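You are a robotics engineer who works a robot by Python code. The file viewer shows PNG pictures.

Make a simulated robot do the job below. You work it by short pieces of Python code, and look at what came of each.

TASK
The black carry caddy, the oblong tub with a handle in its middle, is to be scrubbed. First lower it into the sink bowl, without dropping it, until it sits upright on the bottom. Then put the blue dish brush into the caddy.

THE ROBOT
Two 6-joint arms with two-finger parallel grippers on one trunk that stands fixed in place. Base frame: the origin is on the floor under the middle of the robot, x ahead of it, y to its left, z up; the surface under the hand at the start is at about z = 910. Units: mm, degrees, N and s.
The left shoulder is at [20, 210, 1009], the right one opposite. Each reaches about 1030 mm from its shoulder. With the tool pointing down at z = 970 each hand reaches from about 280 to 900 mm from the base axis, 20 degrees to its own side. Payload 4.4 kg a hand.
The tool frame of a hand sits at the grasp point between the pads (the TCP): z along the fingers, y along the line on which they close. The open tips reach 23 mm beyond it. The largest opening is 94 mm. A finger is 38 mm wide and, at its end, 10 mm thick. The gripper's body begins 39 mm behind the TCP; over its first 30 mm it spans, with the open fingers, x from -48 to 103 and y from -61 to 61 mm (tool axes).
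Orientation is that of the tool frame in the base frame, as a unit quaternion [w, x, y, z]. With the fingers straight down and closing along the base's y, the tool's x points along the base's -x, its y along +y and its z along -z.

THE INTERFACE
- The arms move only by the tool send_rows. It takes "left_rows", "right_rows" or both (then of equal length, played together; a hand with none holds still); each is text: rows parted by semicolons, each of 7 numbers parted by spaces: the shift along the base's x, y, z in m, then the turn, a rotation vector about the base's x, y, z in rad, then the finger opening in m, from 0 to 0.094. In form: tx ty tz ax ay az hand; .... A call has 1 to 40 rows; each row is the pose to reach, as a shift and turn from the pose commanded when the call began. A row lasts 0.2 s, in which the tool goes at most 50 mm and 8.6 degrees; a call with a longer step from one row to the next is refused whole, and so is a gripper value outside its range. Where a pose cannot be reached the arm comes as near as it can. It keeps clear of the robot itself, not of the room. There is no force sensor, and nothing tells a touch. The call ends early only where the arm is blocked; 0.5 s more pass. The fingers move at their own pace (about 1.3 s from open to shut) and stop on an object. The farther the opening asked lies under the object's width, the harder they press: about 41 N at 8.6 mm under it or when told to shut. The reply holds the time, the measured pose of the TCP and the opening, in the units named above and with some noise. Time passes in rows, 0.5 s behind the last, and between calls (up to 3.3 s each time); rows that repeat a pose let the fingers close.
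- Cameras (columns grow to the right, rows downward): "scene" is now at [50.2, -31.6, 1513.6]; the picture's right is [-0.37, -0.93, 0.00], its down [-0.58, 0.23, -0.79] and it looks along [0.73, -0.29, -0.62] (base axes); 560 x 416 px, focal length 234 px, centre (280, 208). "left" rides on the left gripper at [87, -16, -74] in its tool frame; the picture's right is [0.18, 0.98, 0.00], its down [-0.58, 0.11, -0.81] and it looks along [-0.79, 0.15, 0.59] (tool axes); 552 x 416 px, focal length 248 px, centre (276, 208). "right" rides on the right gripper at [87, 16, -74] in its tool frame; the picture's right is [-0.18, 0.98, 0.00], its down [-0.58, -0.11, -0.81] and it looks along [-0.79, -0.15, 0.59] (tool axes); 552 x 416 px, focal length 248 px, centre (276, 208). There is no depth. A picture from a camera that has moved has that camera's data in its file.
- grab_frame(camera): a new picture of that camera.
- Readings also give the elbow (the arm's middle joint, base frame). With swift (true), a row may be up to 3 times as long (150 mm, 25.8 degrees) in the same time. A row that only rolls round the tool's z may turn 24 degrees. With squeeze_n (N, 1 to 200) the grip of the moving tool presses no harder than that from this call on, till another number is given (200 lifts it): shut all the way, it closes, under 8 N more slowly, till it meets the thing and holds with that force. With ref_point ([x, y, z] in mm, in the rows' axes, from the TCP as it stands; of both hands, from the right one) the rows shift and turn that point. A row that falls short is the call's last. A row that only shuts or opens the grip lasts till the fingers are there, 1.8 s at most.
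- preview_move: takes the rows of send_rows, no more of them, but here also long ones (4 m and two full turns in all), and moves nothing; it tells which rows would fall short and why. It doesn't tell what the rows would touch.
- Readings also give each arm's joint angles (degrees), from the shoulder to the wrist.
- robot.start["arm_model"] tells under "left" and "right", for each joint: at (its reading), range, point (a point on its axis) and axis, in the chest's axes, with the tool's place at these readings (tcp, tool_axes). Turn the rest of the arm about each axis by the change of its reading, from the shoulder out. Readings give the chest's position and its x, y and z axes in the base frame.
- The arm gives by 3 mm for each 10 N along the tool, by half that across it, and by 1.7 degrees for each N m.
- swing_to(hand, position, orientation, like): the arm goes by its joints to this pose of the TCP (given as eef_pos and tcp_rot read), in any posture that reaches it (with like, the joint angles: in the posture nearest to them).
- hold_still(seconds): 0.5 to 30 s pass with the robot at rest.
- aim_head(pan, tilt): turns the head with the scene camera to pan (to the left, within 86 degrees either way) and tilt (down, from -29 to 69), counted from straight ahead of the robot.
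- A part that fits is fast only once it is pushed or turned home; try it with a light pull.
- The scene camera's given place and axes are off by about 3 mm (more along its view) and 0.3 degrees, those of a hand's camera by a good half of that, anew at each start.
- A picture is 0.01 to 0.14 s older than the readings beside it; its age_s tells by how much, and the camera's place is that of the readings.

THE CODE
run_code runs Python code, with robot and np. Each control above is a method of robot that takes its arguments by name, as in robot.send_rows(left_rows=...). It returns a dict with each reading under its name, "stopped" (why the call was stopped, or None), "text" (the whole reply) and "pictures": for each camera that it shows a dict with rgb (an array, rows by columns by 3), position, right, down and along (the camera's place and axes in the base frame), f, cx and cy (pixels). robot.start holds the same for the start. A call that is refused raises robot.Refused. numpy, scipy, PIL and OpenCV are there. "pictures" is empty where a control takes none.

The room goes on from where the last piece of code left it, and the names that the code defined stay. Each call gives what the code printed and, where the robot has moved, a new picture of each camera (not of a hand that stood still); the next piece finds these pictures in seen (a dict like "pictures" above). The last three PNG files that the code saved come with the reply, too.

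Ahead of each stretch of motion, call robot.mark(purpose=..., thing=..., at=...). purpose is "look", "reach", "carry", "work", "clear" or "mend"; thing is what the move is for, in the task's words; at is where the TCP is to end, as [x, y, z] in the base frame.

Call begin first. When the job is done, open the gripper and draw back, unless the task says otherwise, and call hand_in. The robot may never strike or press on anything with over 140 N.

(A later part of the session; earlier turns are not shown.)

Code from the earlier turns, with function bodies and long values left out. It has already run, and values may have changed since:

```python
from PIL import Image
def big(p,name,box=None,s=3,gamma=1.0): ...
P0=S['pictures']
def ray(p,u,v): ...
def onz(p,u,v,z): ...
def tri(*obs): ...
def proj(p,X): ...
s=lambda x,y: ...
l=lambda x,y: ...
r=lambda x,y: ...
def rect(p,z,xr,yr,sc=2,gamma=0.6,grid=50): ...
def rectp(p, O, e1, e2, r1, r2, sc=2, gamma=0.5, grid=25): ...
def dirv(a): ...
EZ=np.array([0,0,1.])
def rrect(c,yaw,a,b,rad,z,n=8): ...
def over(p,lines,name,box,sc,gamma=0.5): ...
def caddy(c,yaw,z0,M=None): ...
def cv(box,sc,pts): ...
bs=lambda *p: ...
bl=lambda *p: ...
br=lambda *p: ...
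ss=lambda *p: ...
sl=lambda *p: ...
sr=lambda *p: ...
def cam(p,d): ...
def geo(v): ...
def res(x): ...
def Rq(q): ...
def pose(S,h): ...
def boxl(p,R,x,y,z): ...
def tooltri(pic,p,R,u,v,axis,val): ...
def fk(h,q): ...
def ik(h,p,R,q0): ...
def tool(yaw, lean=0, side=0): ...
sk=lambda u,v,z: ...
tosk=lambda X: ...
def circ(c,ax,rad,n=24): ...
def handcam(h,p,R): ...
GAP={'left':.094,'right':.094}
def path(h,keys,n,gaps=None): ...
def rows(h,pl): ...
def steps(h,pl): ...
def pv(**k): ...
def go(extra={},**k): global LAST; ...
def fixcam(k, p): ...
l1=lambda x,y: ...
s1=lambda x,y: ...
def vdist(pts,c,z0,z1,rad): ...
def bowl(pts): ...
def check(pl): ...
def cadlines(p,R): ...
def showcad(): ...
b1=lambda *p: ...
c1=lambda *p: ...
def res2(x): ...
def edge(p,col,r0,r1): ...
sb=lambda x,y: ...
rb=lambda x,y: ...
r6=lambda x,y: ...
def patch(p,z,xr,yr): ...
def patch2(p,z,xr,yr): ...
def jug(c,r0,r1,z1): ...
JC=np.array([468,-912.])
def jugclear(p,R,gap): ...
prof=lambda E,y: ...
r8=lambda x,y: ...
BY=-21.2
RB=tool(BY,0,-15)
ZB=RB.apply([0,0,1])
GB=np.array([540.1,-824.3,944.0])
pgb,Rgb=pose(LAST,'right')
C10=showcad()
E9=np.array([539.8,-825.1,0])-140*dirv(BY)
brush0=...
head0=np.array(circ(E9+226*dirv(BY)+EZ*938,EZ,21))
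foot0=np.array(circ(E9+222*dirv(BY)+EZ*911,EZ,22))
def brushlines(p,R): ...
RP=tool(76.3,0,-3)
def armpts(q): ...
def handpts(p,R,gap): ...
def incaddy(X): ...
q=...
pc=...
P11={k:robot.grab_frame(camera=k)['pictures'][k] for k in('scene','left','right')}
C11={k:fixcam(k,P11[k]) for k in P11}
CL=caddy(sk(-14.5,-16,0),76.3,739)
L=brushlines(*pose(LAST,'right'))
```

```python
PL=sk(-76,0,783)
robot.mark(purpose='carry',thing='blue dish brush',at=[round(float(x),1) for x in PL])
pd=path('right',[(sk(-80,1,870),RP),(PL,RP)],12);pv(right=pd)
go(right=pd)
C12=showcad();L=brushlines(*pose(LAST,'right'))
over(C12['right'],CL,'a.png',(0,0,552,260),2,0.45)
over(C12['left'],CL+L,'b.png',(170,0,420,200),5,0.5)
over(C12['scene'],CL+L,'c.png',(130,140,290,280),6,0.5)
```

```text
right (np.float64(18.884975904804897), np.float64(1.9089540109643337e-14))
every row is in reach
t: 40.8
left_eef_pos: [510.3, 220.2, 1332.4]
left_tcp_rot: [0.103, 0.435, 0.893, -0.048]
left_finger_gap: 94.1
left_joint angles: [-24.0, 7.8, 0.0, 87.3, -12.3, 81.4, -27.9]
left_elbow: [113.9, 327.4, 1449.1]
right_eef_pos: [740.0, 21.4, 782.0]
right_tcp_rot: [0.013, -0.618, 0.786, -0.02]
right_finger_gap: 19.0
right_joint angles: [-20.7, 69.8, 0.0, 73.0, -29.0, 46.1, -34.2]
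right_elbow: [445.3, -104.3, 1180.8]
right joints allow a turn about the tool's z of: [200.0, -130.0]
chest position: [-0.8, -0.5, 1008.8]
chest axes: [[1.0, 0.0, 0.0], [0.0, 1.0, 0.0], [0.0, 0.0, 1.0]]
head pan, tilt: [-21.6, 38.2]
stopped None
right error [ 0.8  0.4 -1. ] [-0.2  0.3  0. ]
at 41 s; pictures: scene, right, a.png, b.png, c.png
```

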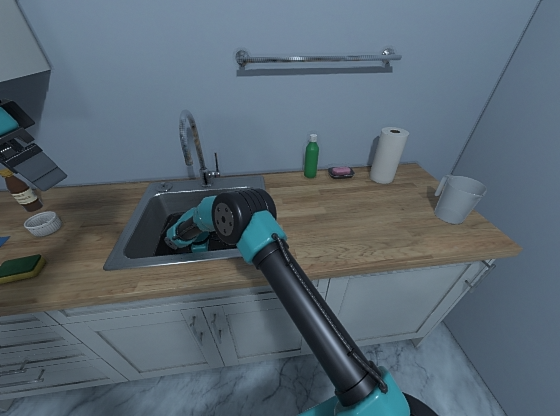

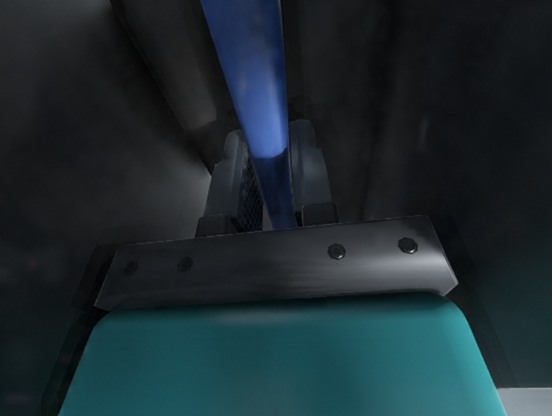

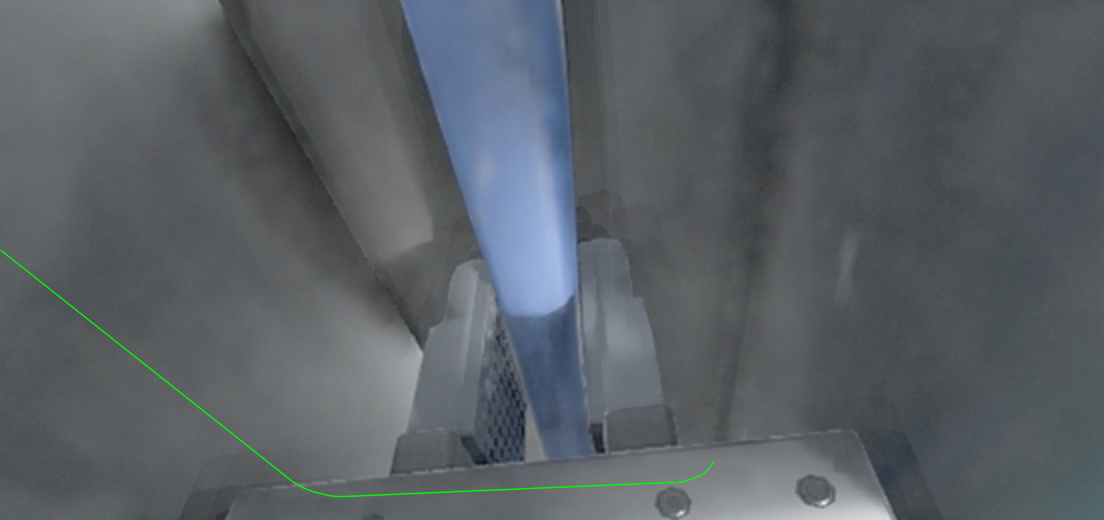

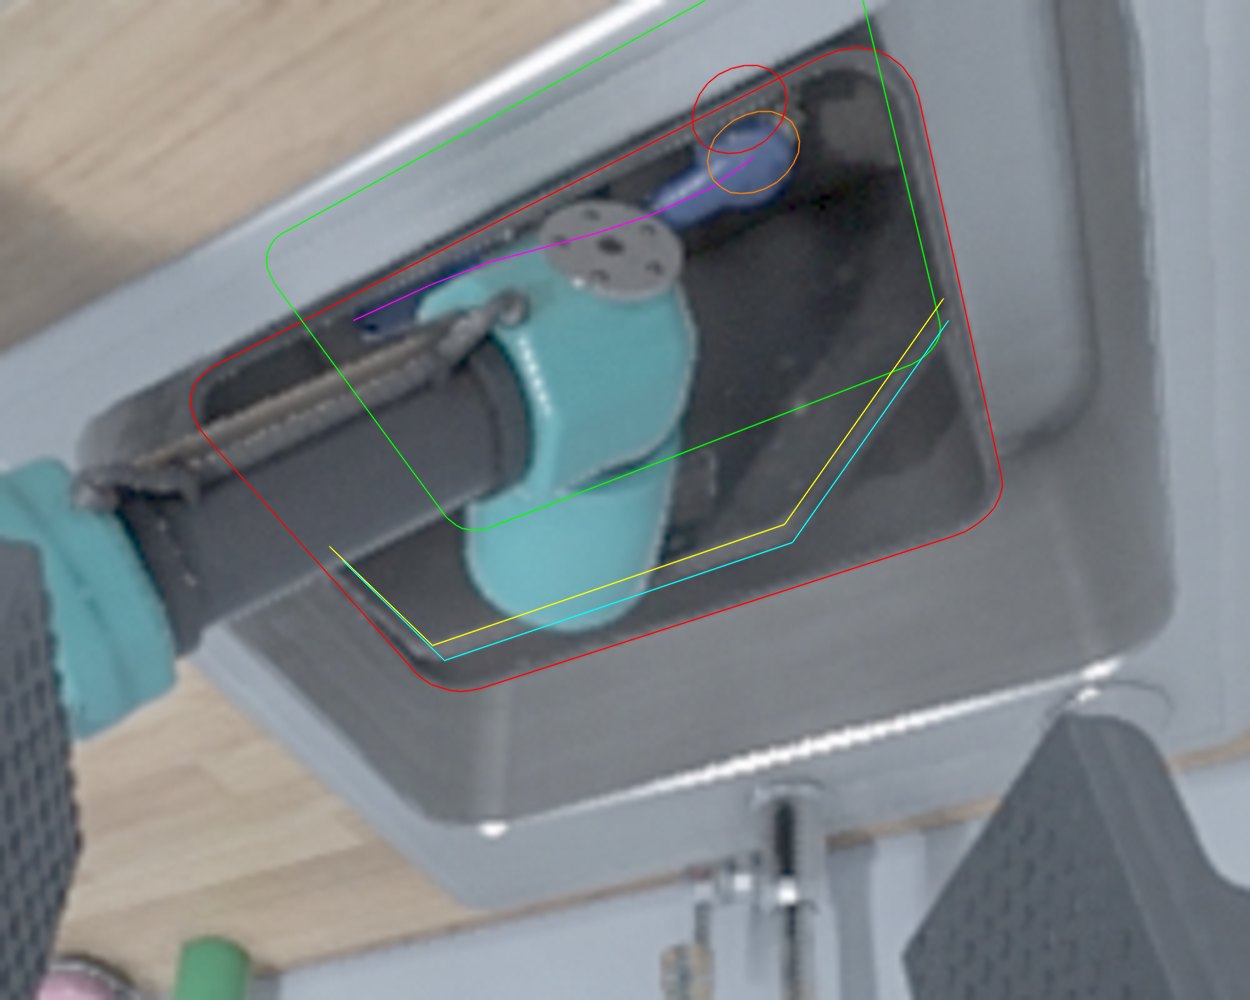

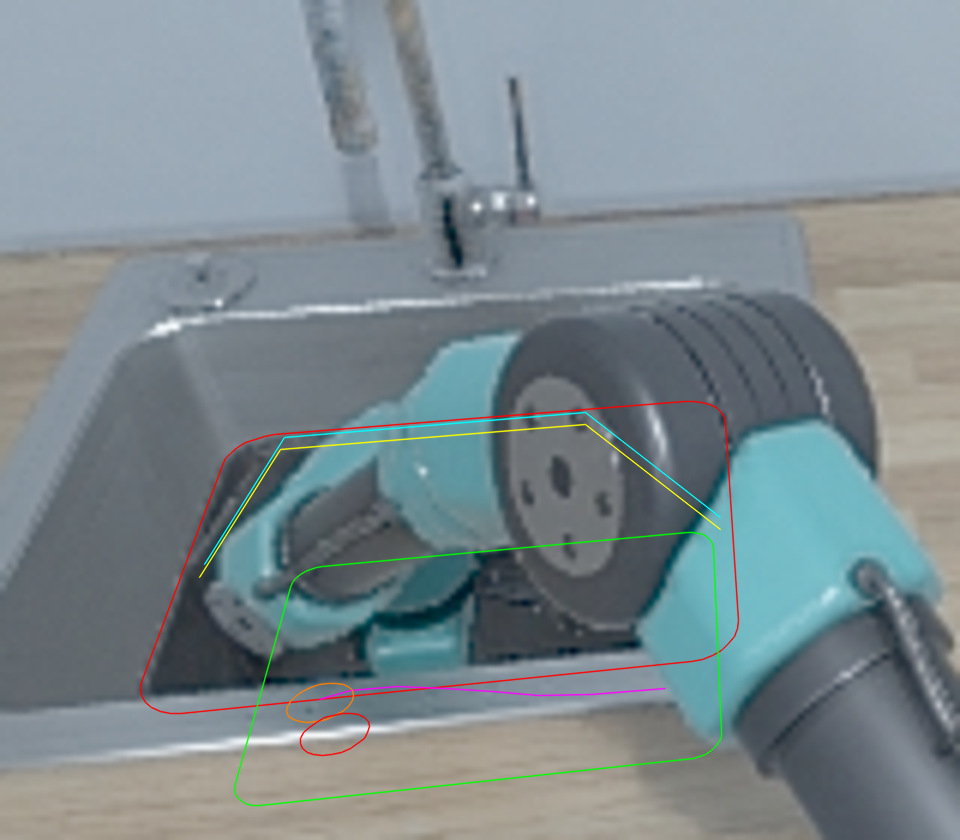

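```python
END=np.array([590,-230,1130.])
robot.mark(purpose='clear',thing='blue dish brush',at=[float(x) for x in END])
first=[(PL,RP,0.038)];GAP['right']=.038
pu=path('right',[(sk(-80,0,870),RP),(sk(-86,-4,985),RP),(sk(-115,-70,1080),tool(66,0,-2)),(END,tool(45,0,0))],19,[.038,.038,.065,.094])
q=LAST['right_joint angles']
for p,R,g in pu:
    q,e=ik('right',p,R,q);print(tosk(p),round(g,3),incaddy(handpts(p,R,g)),'spout %.0f'%vdist(np.vstack([armpts(q),handpts(p,R,g)]),sk(46,2,0),1112,1300,15))
print(steps('right',pu))
```

```text
[-76.3   0.1 789.3] 0.038 {'divider': 11, 'front': 7, 'right': 84, 'left': 120, 'floor': 22, 'sinkrim': 56} spout 135
[-77.1   0.2 807.2] 0.038 {'divider': 12, 'front': 9, 'right': 155, 'left': 122, 'floor': 40, 'sinkrim': 55} spout 122
[-78.3   0.3 834.8] 0.038 {'divider': 13, 'front': 17, 'right': 162, 'left': 130, 'floor': 67, 'sinkrim': 54} spout 102
[-80.    0.  869.1] 0.038 {'divider': 15, 'front': 20, 'right': 166, 'left': 134, 'floor': 102, 'sinkrim': 55} spout 83
[-81.6  -0.7 907.4] 0.038 {'divider': 16, 'floor': 140, 'sinkrim': 62} spout 70
[-83.2  -1.9 946.2] 0.038 {'divider': 26, 'floor': 179, 'sinkrim': 66} spout 69
[-85.7  -3.8 981.9] 0.038 {'floor': 215, 'sinkrim': 77} spout 72
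[ -91.3  -12.9 1015.6] 0.045 {'floor': 248, 'sinkrim': 94} spout 78
[-100.9  -33.9 1048.1] 0.054 {'floor': 281, 'sinkrim': 116} spout 86
[-111.3  -59.8 1073.3] 0.062 {'floor': 306, 'sinkrim': 137} spout 99
[-120.   -85.  1087.8] 0.068 {'floor': 321, 'sinkrim': 150} spout 118
[-128.2 -112.9 1100. ] 0.072 {'floor': 333, 'sinkrim': 162} spout 141
[-135.9 -143.8 1110.7] 0.077 {'floor': 344, 'sinkrim': 173} spout 169
[-143.1 -176.4 1119.2] 0.082 {'floor': 353, 'sinkrim': 181} spout 200
[-149.4 -208.4 1125. ] 0.086 {'floor': 359, 'sinkrim': 187} spout 231
[-154.5 -237.1 1128.3] 0.089 {'floor': 362, 'sinkrim': 191} spout 256
[-158.4 -259.7 1129.6] 0.092 {'floor': 364, 'sinkrim': 192} spout 273
[-160.7 -274.2 1130. ] 0.093 {'floor': 364, 'sinkrim': 193} spout 283
[-161.5 -279.2 1130. ] 0.094 {'floor': 364, 'sinkrim': 193} spout 286
(np.float64(39.888569679718), np.float64(4.080447213371667))
at 41 s; pictures: none, as the robot has not moved
```

```python
go(right=first+pu,extra=dict(squeeze_n=200))
C13=showcad()
over(C13['left'],[],'b.png',(170,0,420,200),5,0.5)
over(C13['scene'],CL,'c.png',(130,100,290,280),6,0.5)
Image.fromarray(np.vstack([np.array(Image.fromarray(p['rgb'][100:300]).resize((1400,500),Image.BICUBIC)) for p in(P0['scene'],C13['scene'])])).save('a.png')
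```

```text
t: 45.7
left_eef_pos: [510.3, 220.1, 1332.4]
left_tcp_rot: [0.103, 0.435, 0.893, -0.048]
left_finger_gap: 94.1
left_joint angles: [-24.0, 7.8, 0.0, 87.3, -12.3, 81.4, -27.9]
left_elbow: [113.9, 327.4, 1449.1]
right_eef_pos: [591.2, -229.4, 1129.6]
right_tcp_rot: [-0.002, -0.383, 0.924, 0.001]
right_finger_gap: 93.5
right_joint angles: [-14.8, 22.9, 0.0, 97.1, -21.1, 66.9, -20.6]
right_elbow: [232.2, -297.4, 1418.5]
right joints allow a turn about the tool's z of: [190.0, -150.0]
chest position: [-0.8, -0.5, 1008.8]
chest axes: [[1.0, 0.0, 0.0], [0.0, 1.0, 0.0], [0.0, 0.0, 1.0]]
head pan, tilt: [-21.6, 38.2]
stopped None
right error [ 1.2  0.6 -0.4] [0.  0.3 0. ]
at 46 s; pictures: scene, right, b.png, c.png, a.png
```

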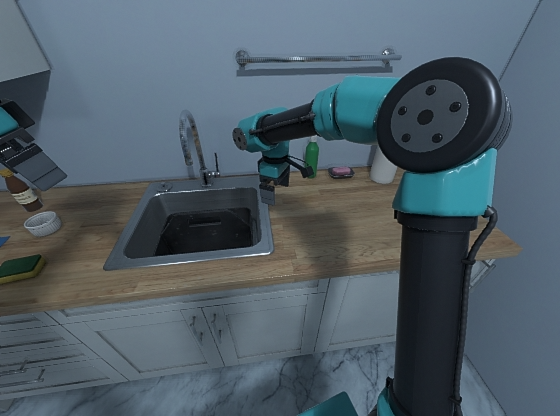

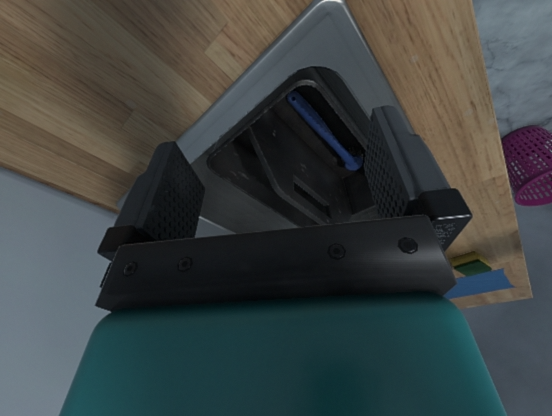

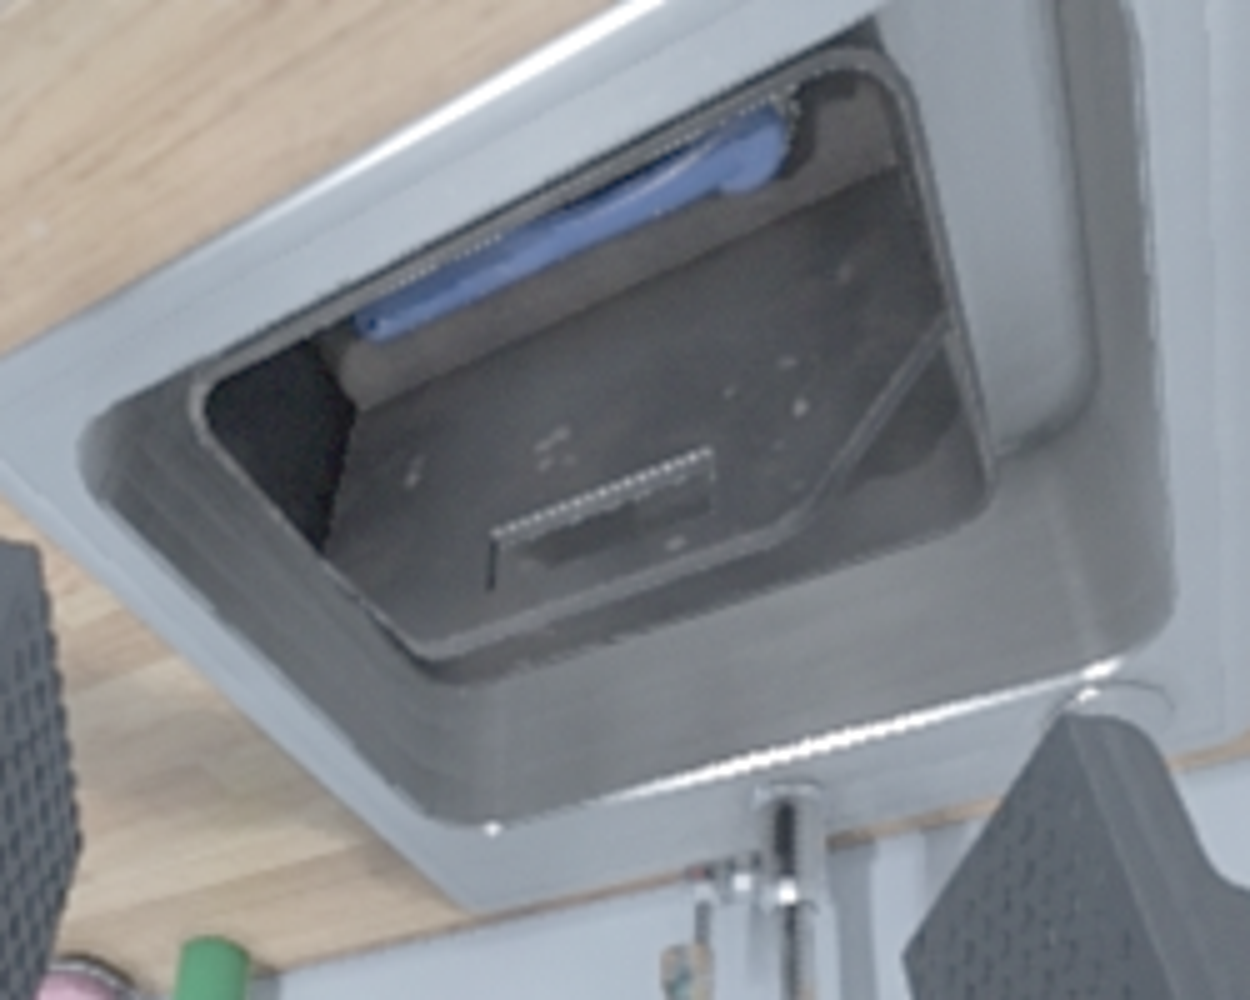

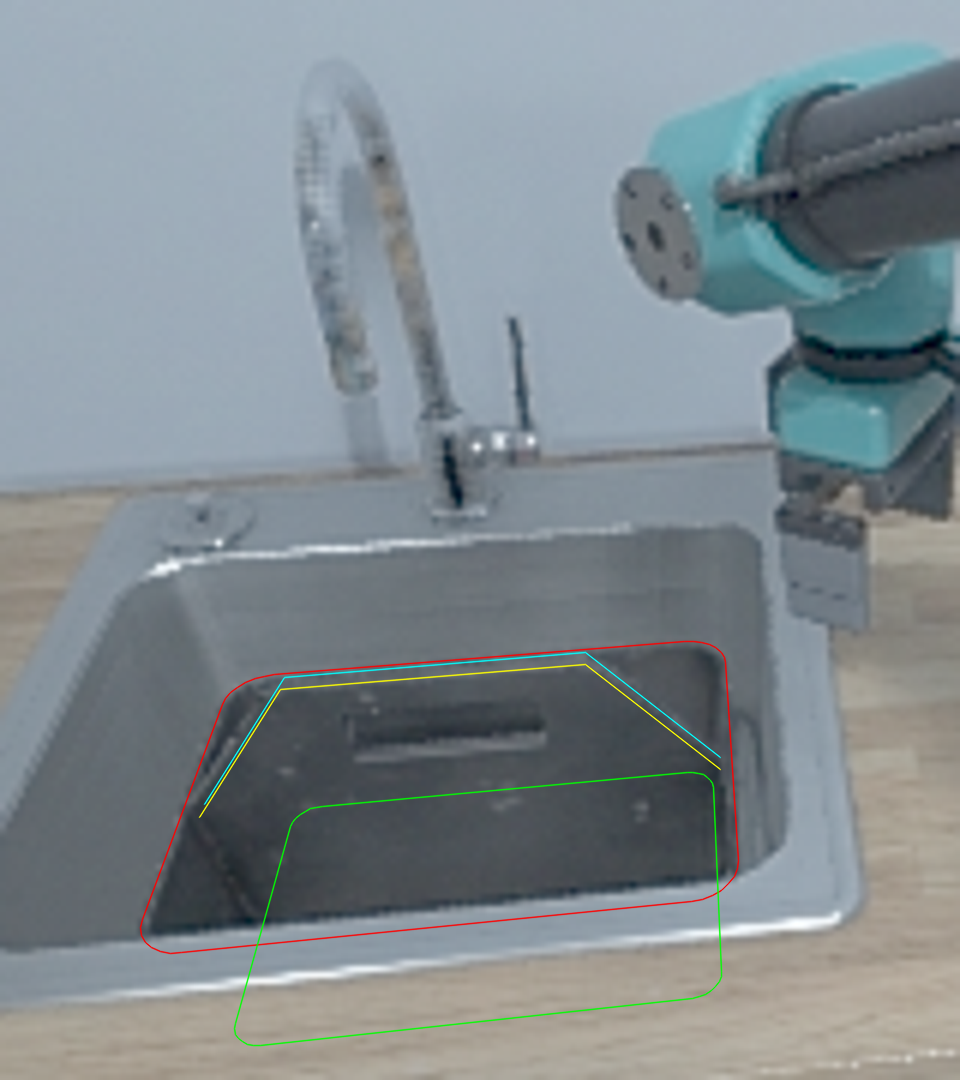

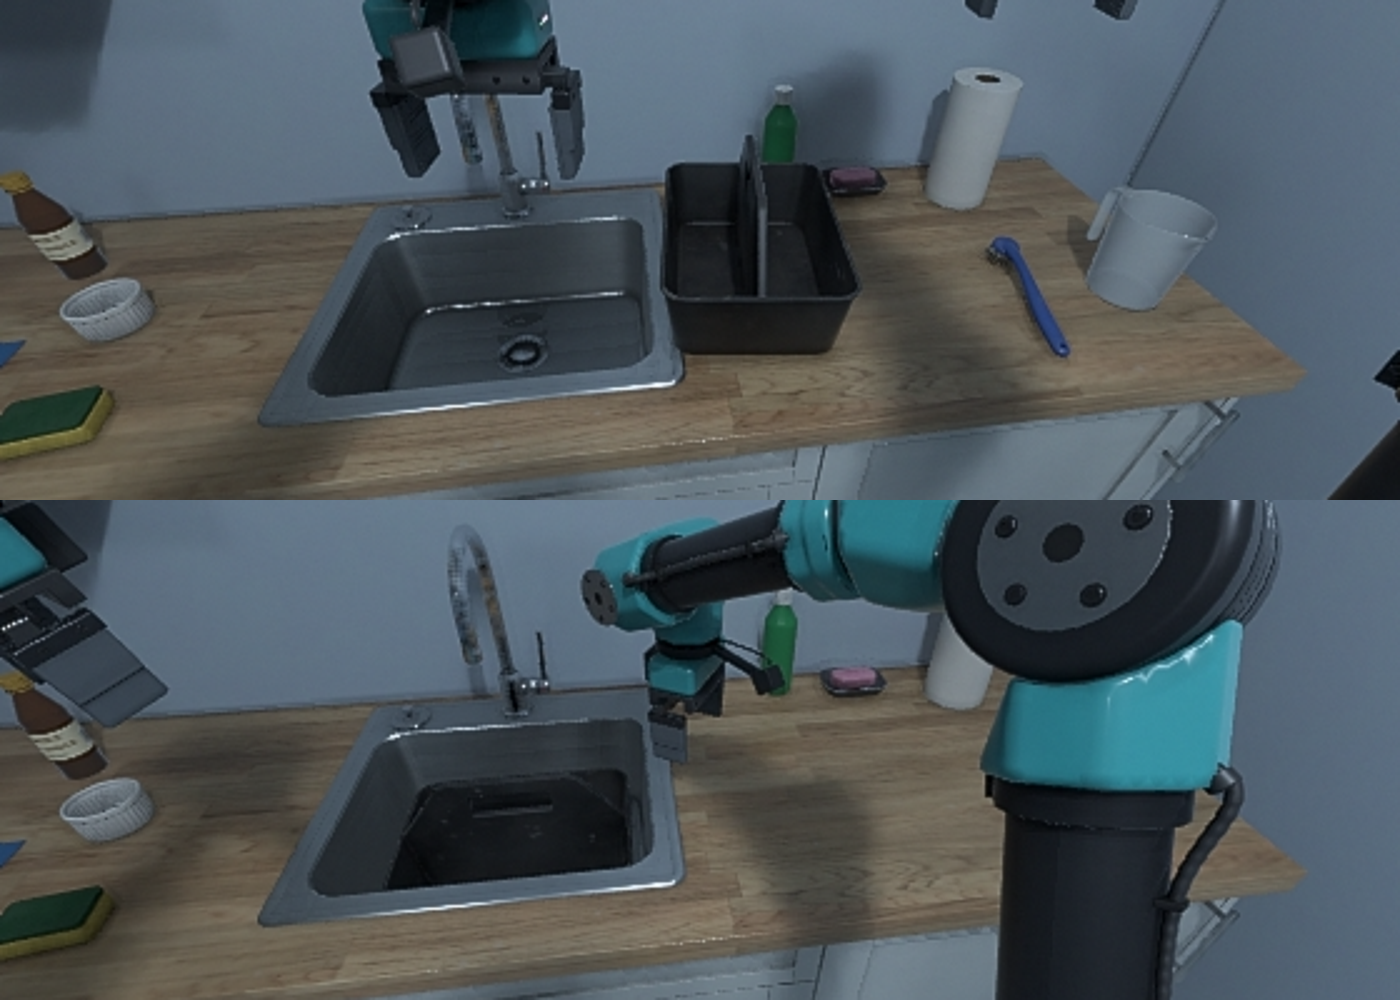

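Request:
hand_in()

```text
Handed in.
```

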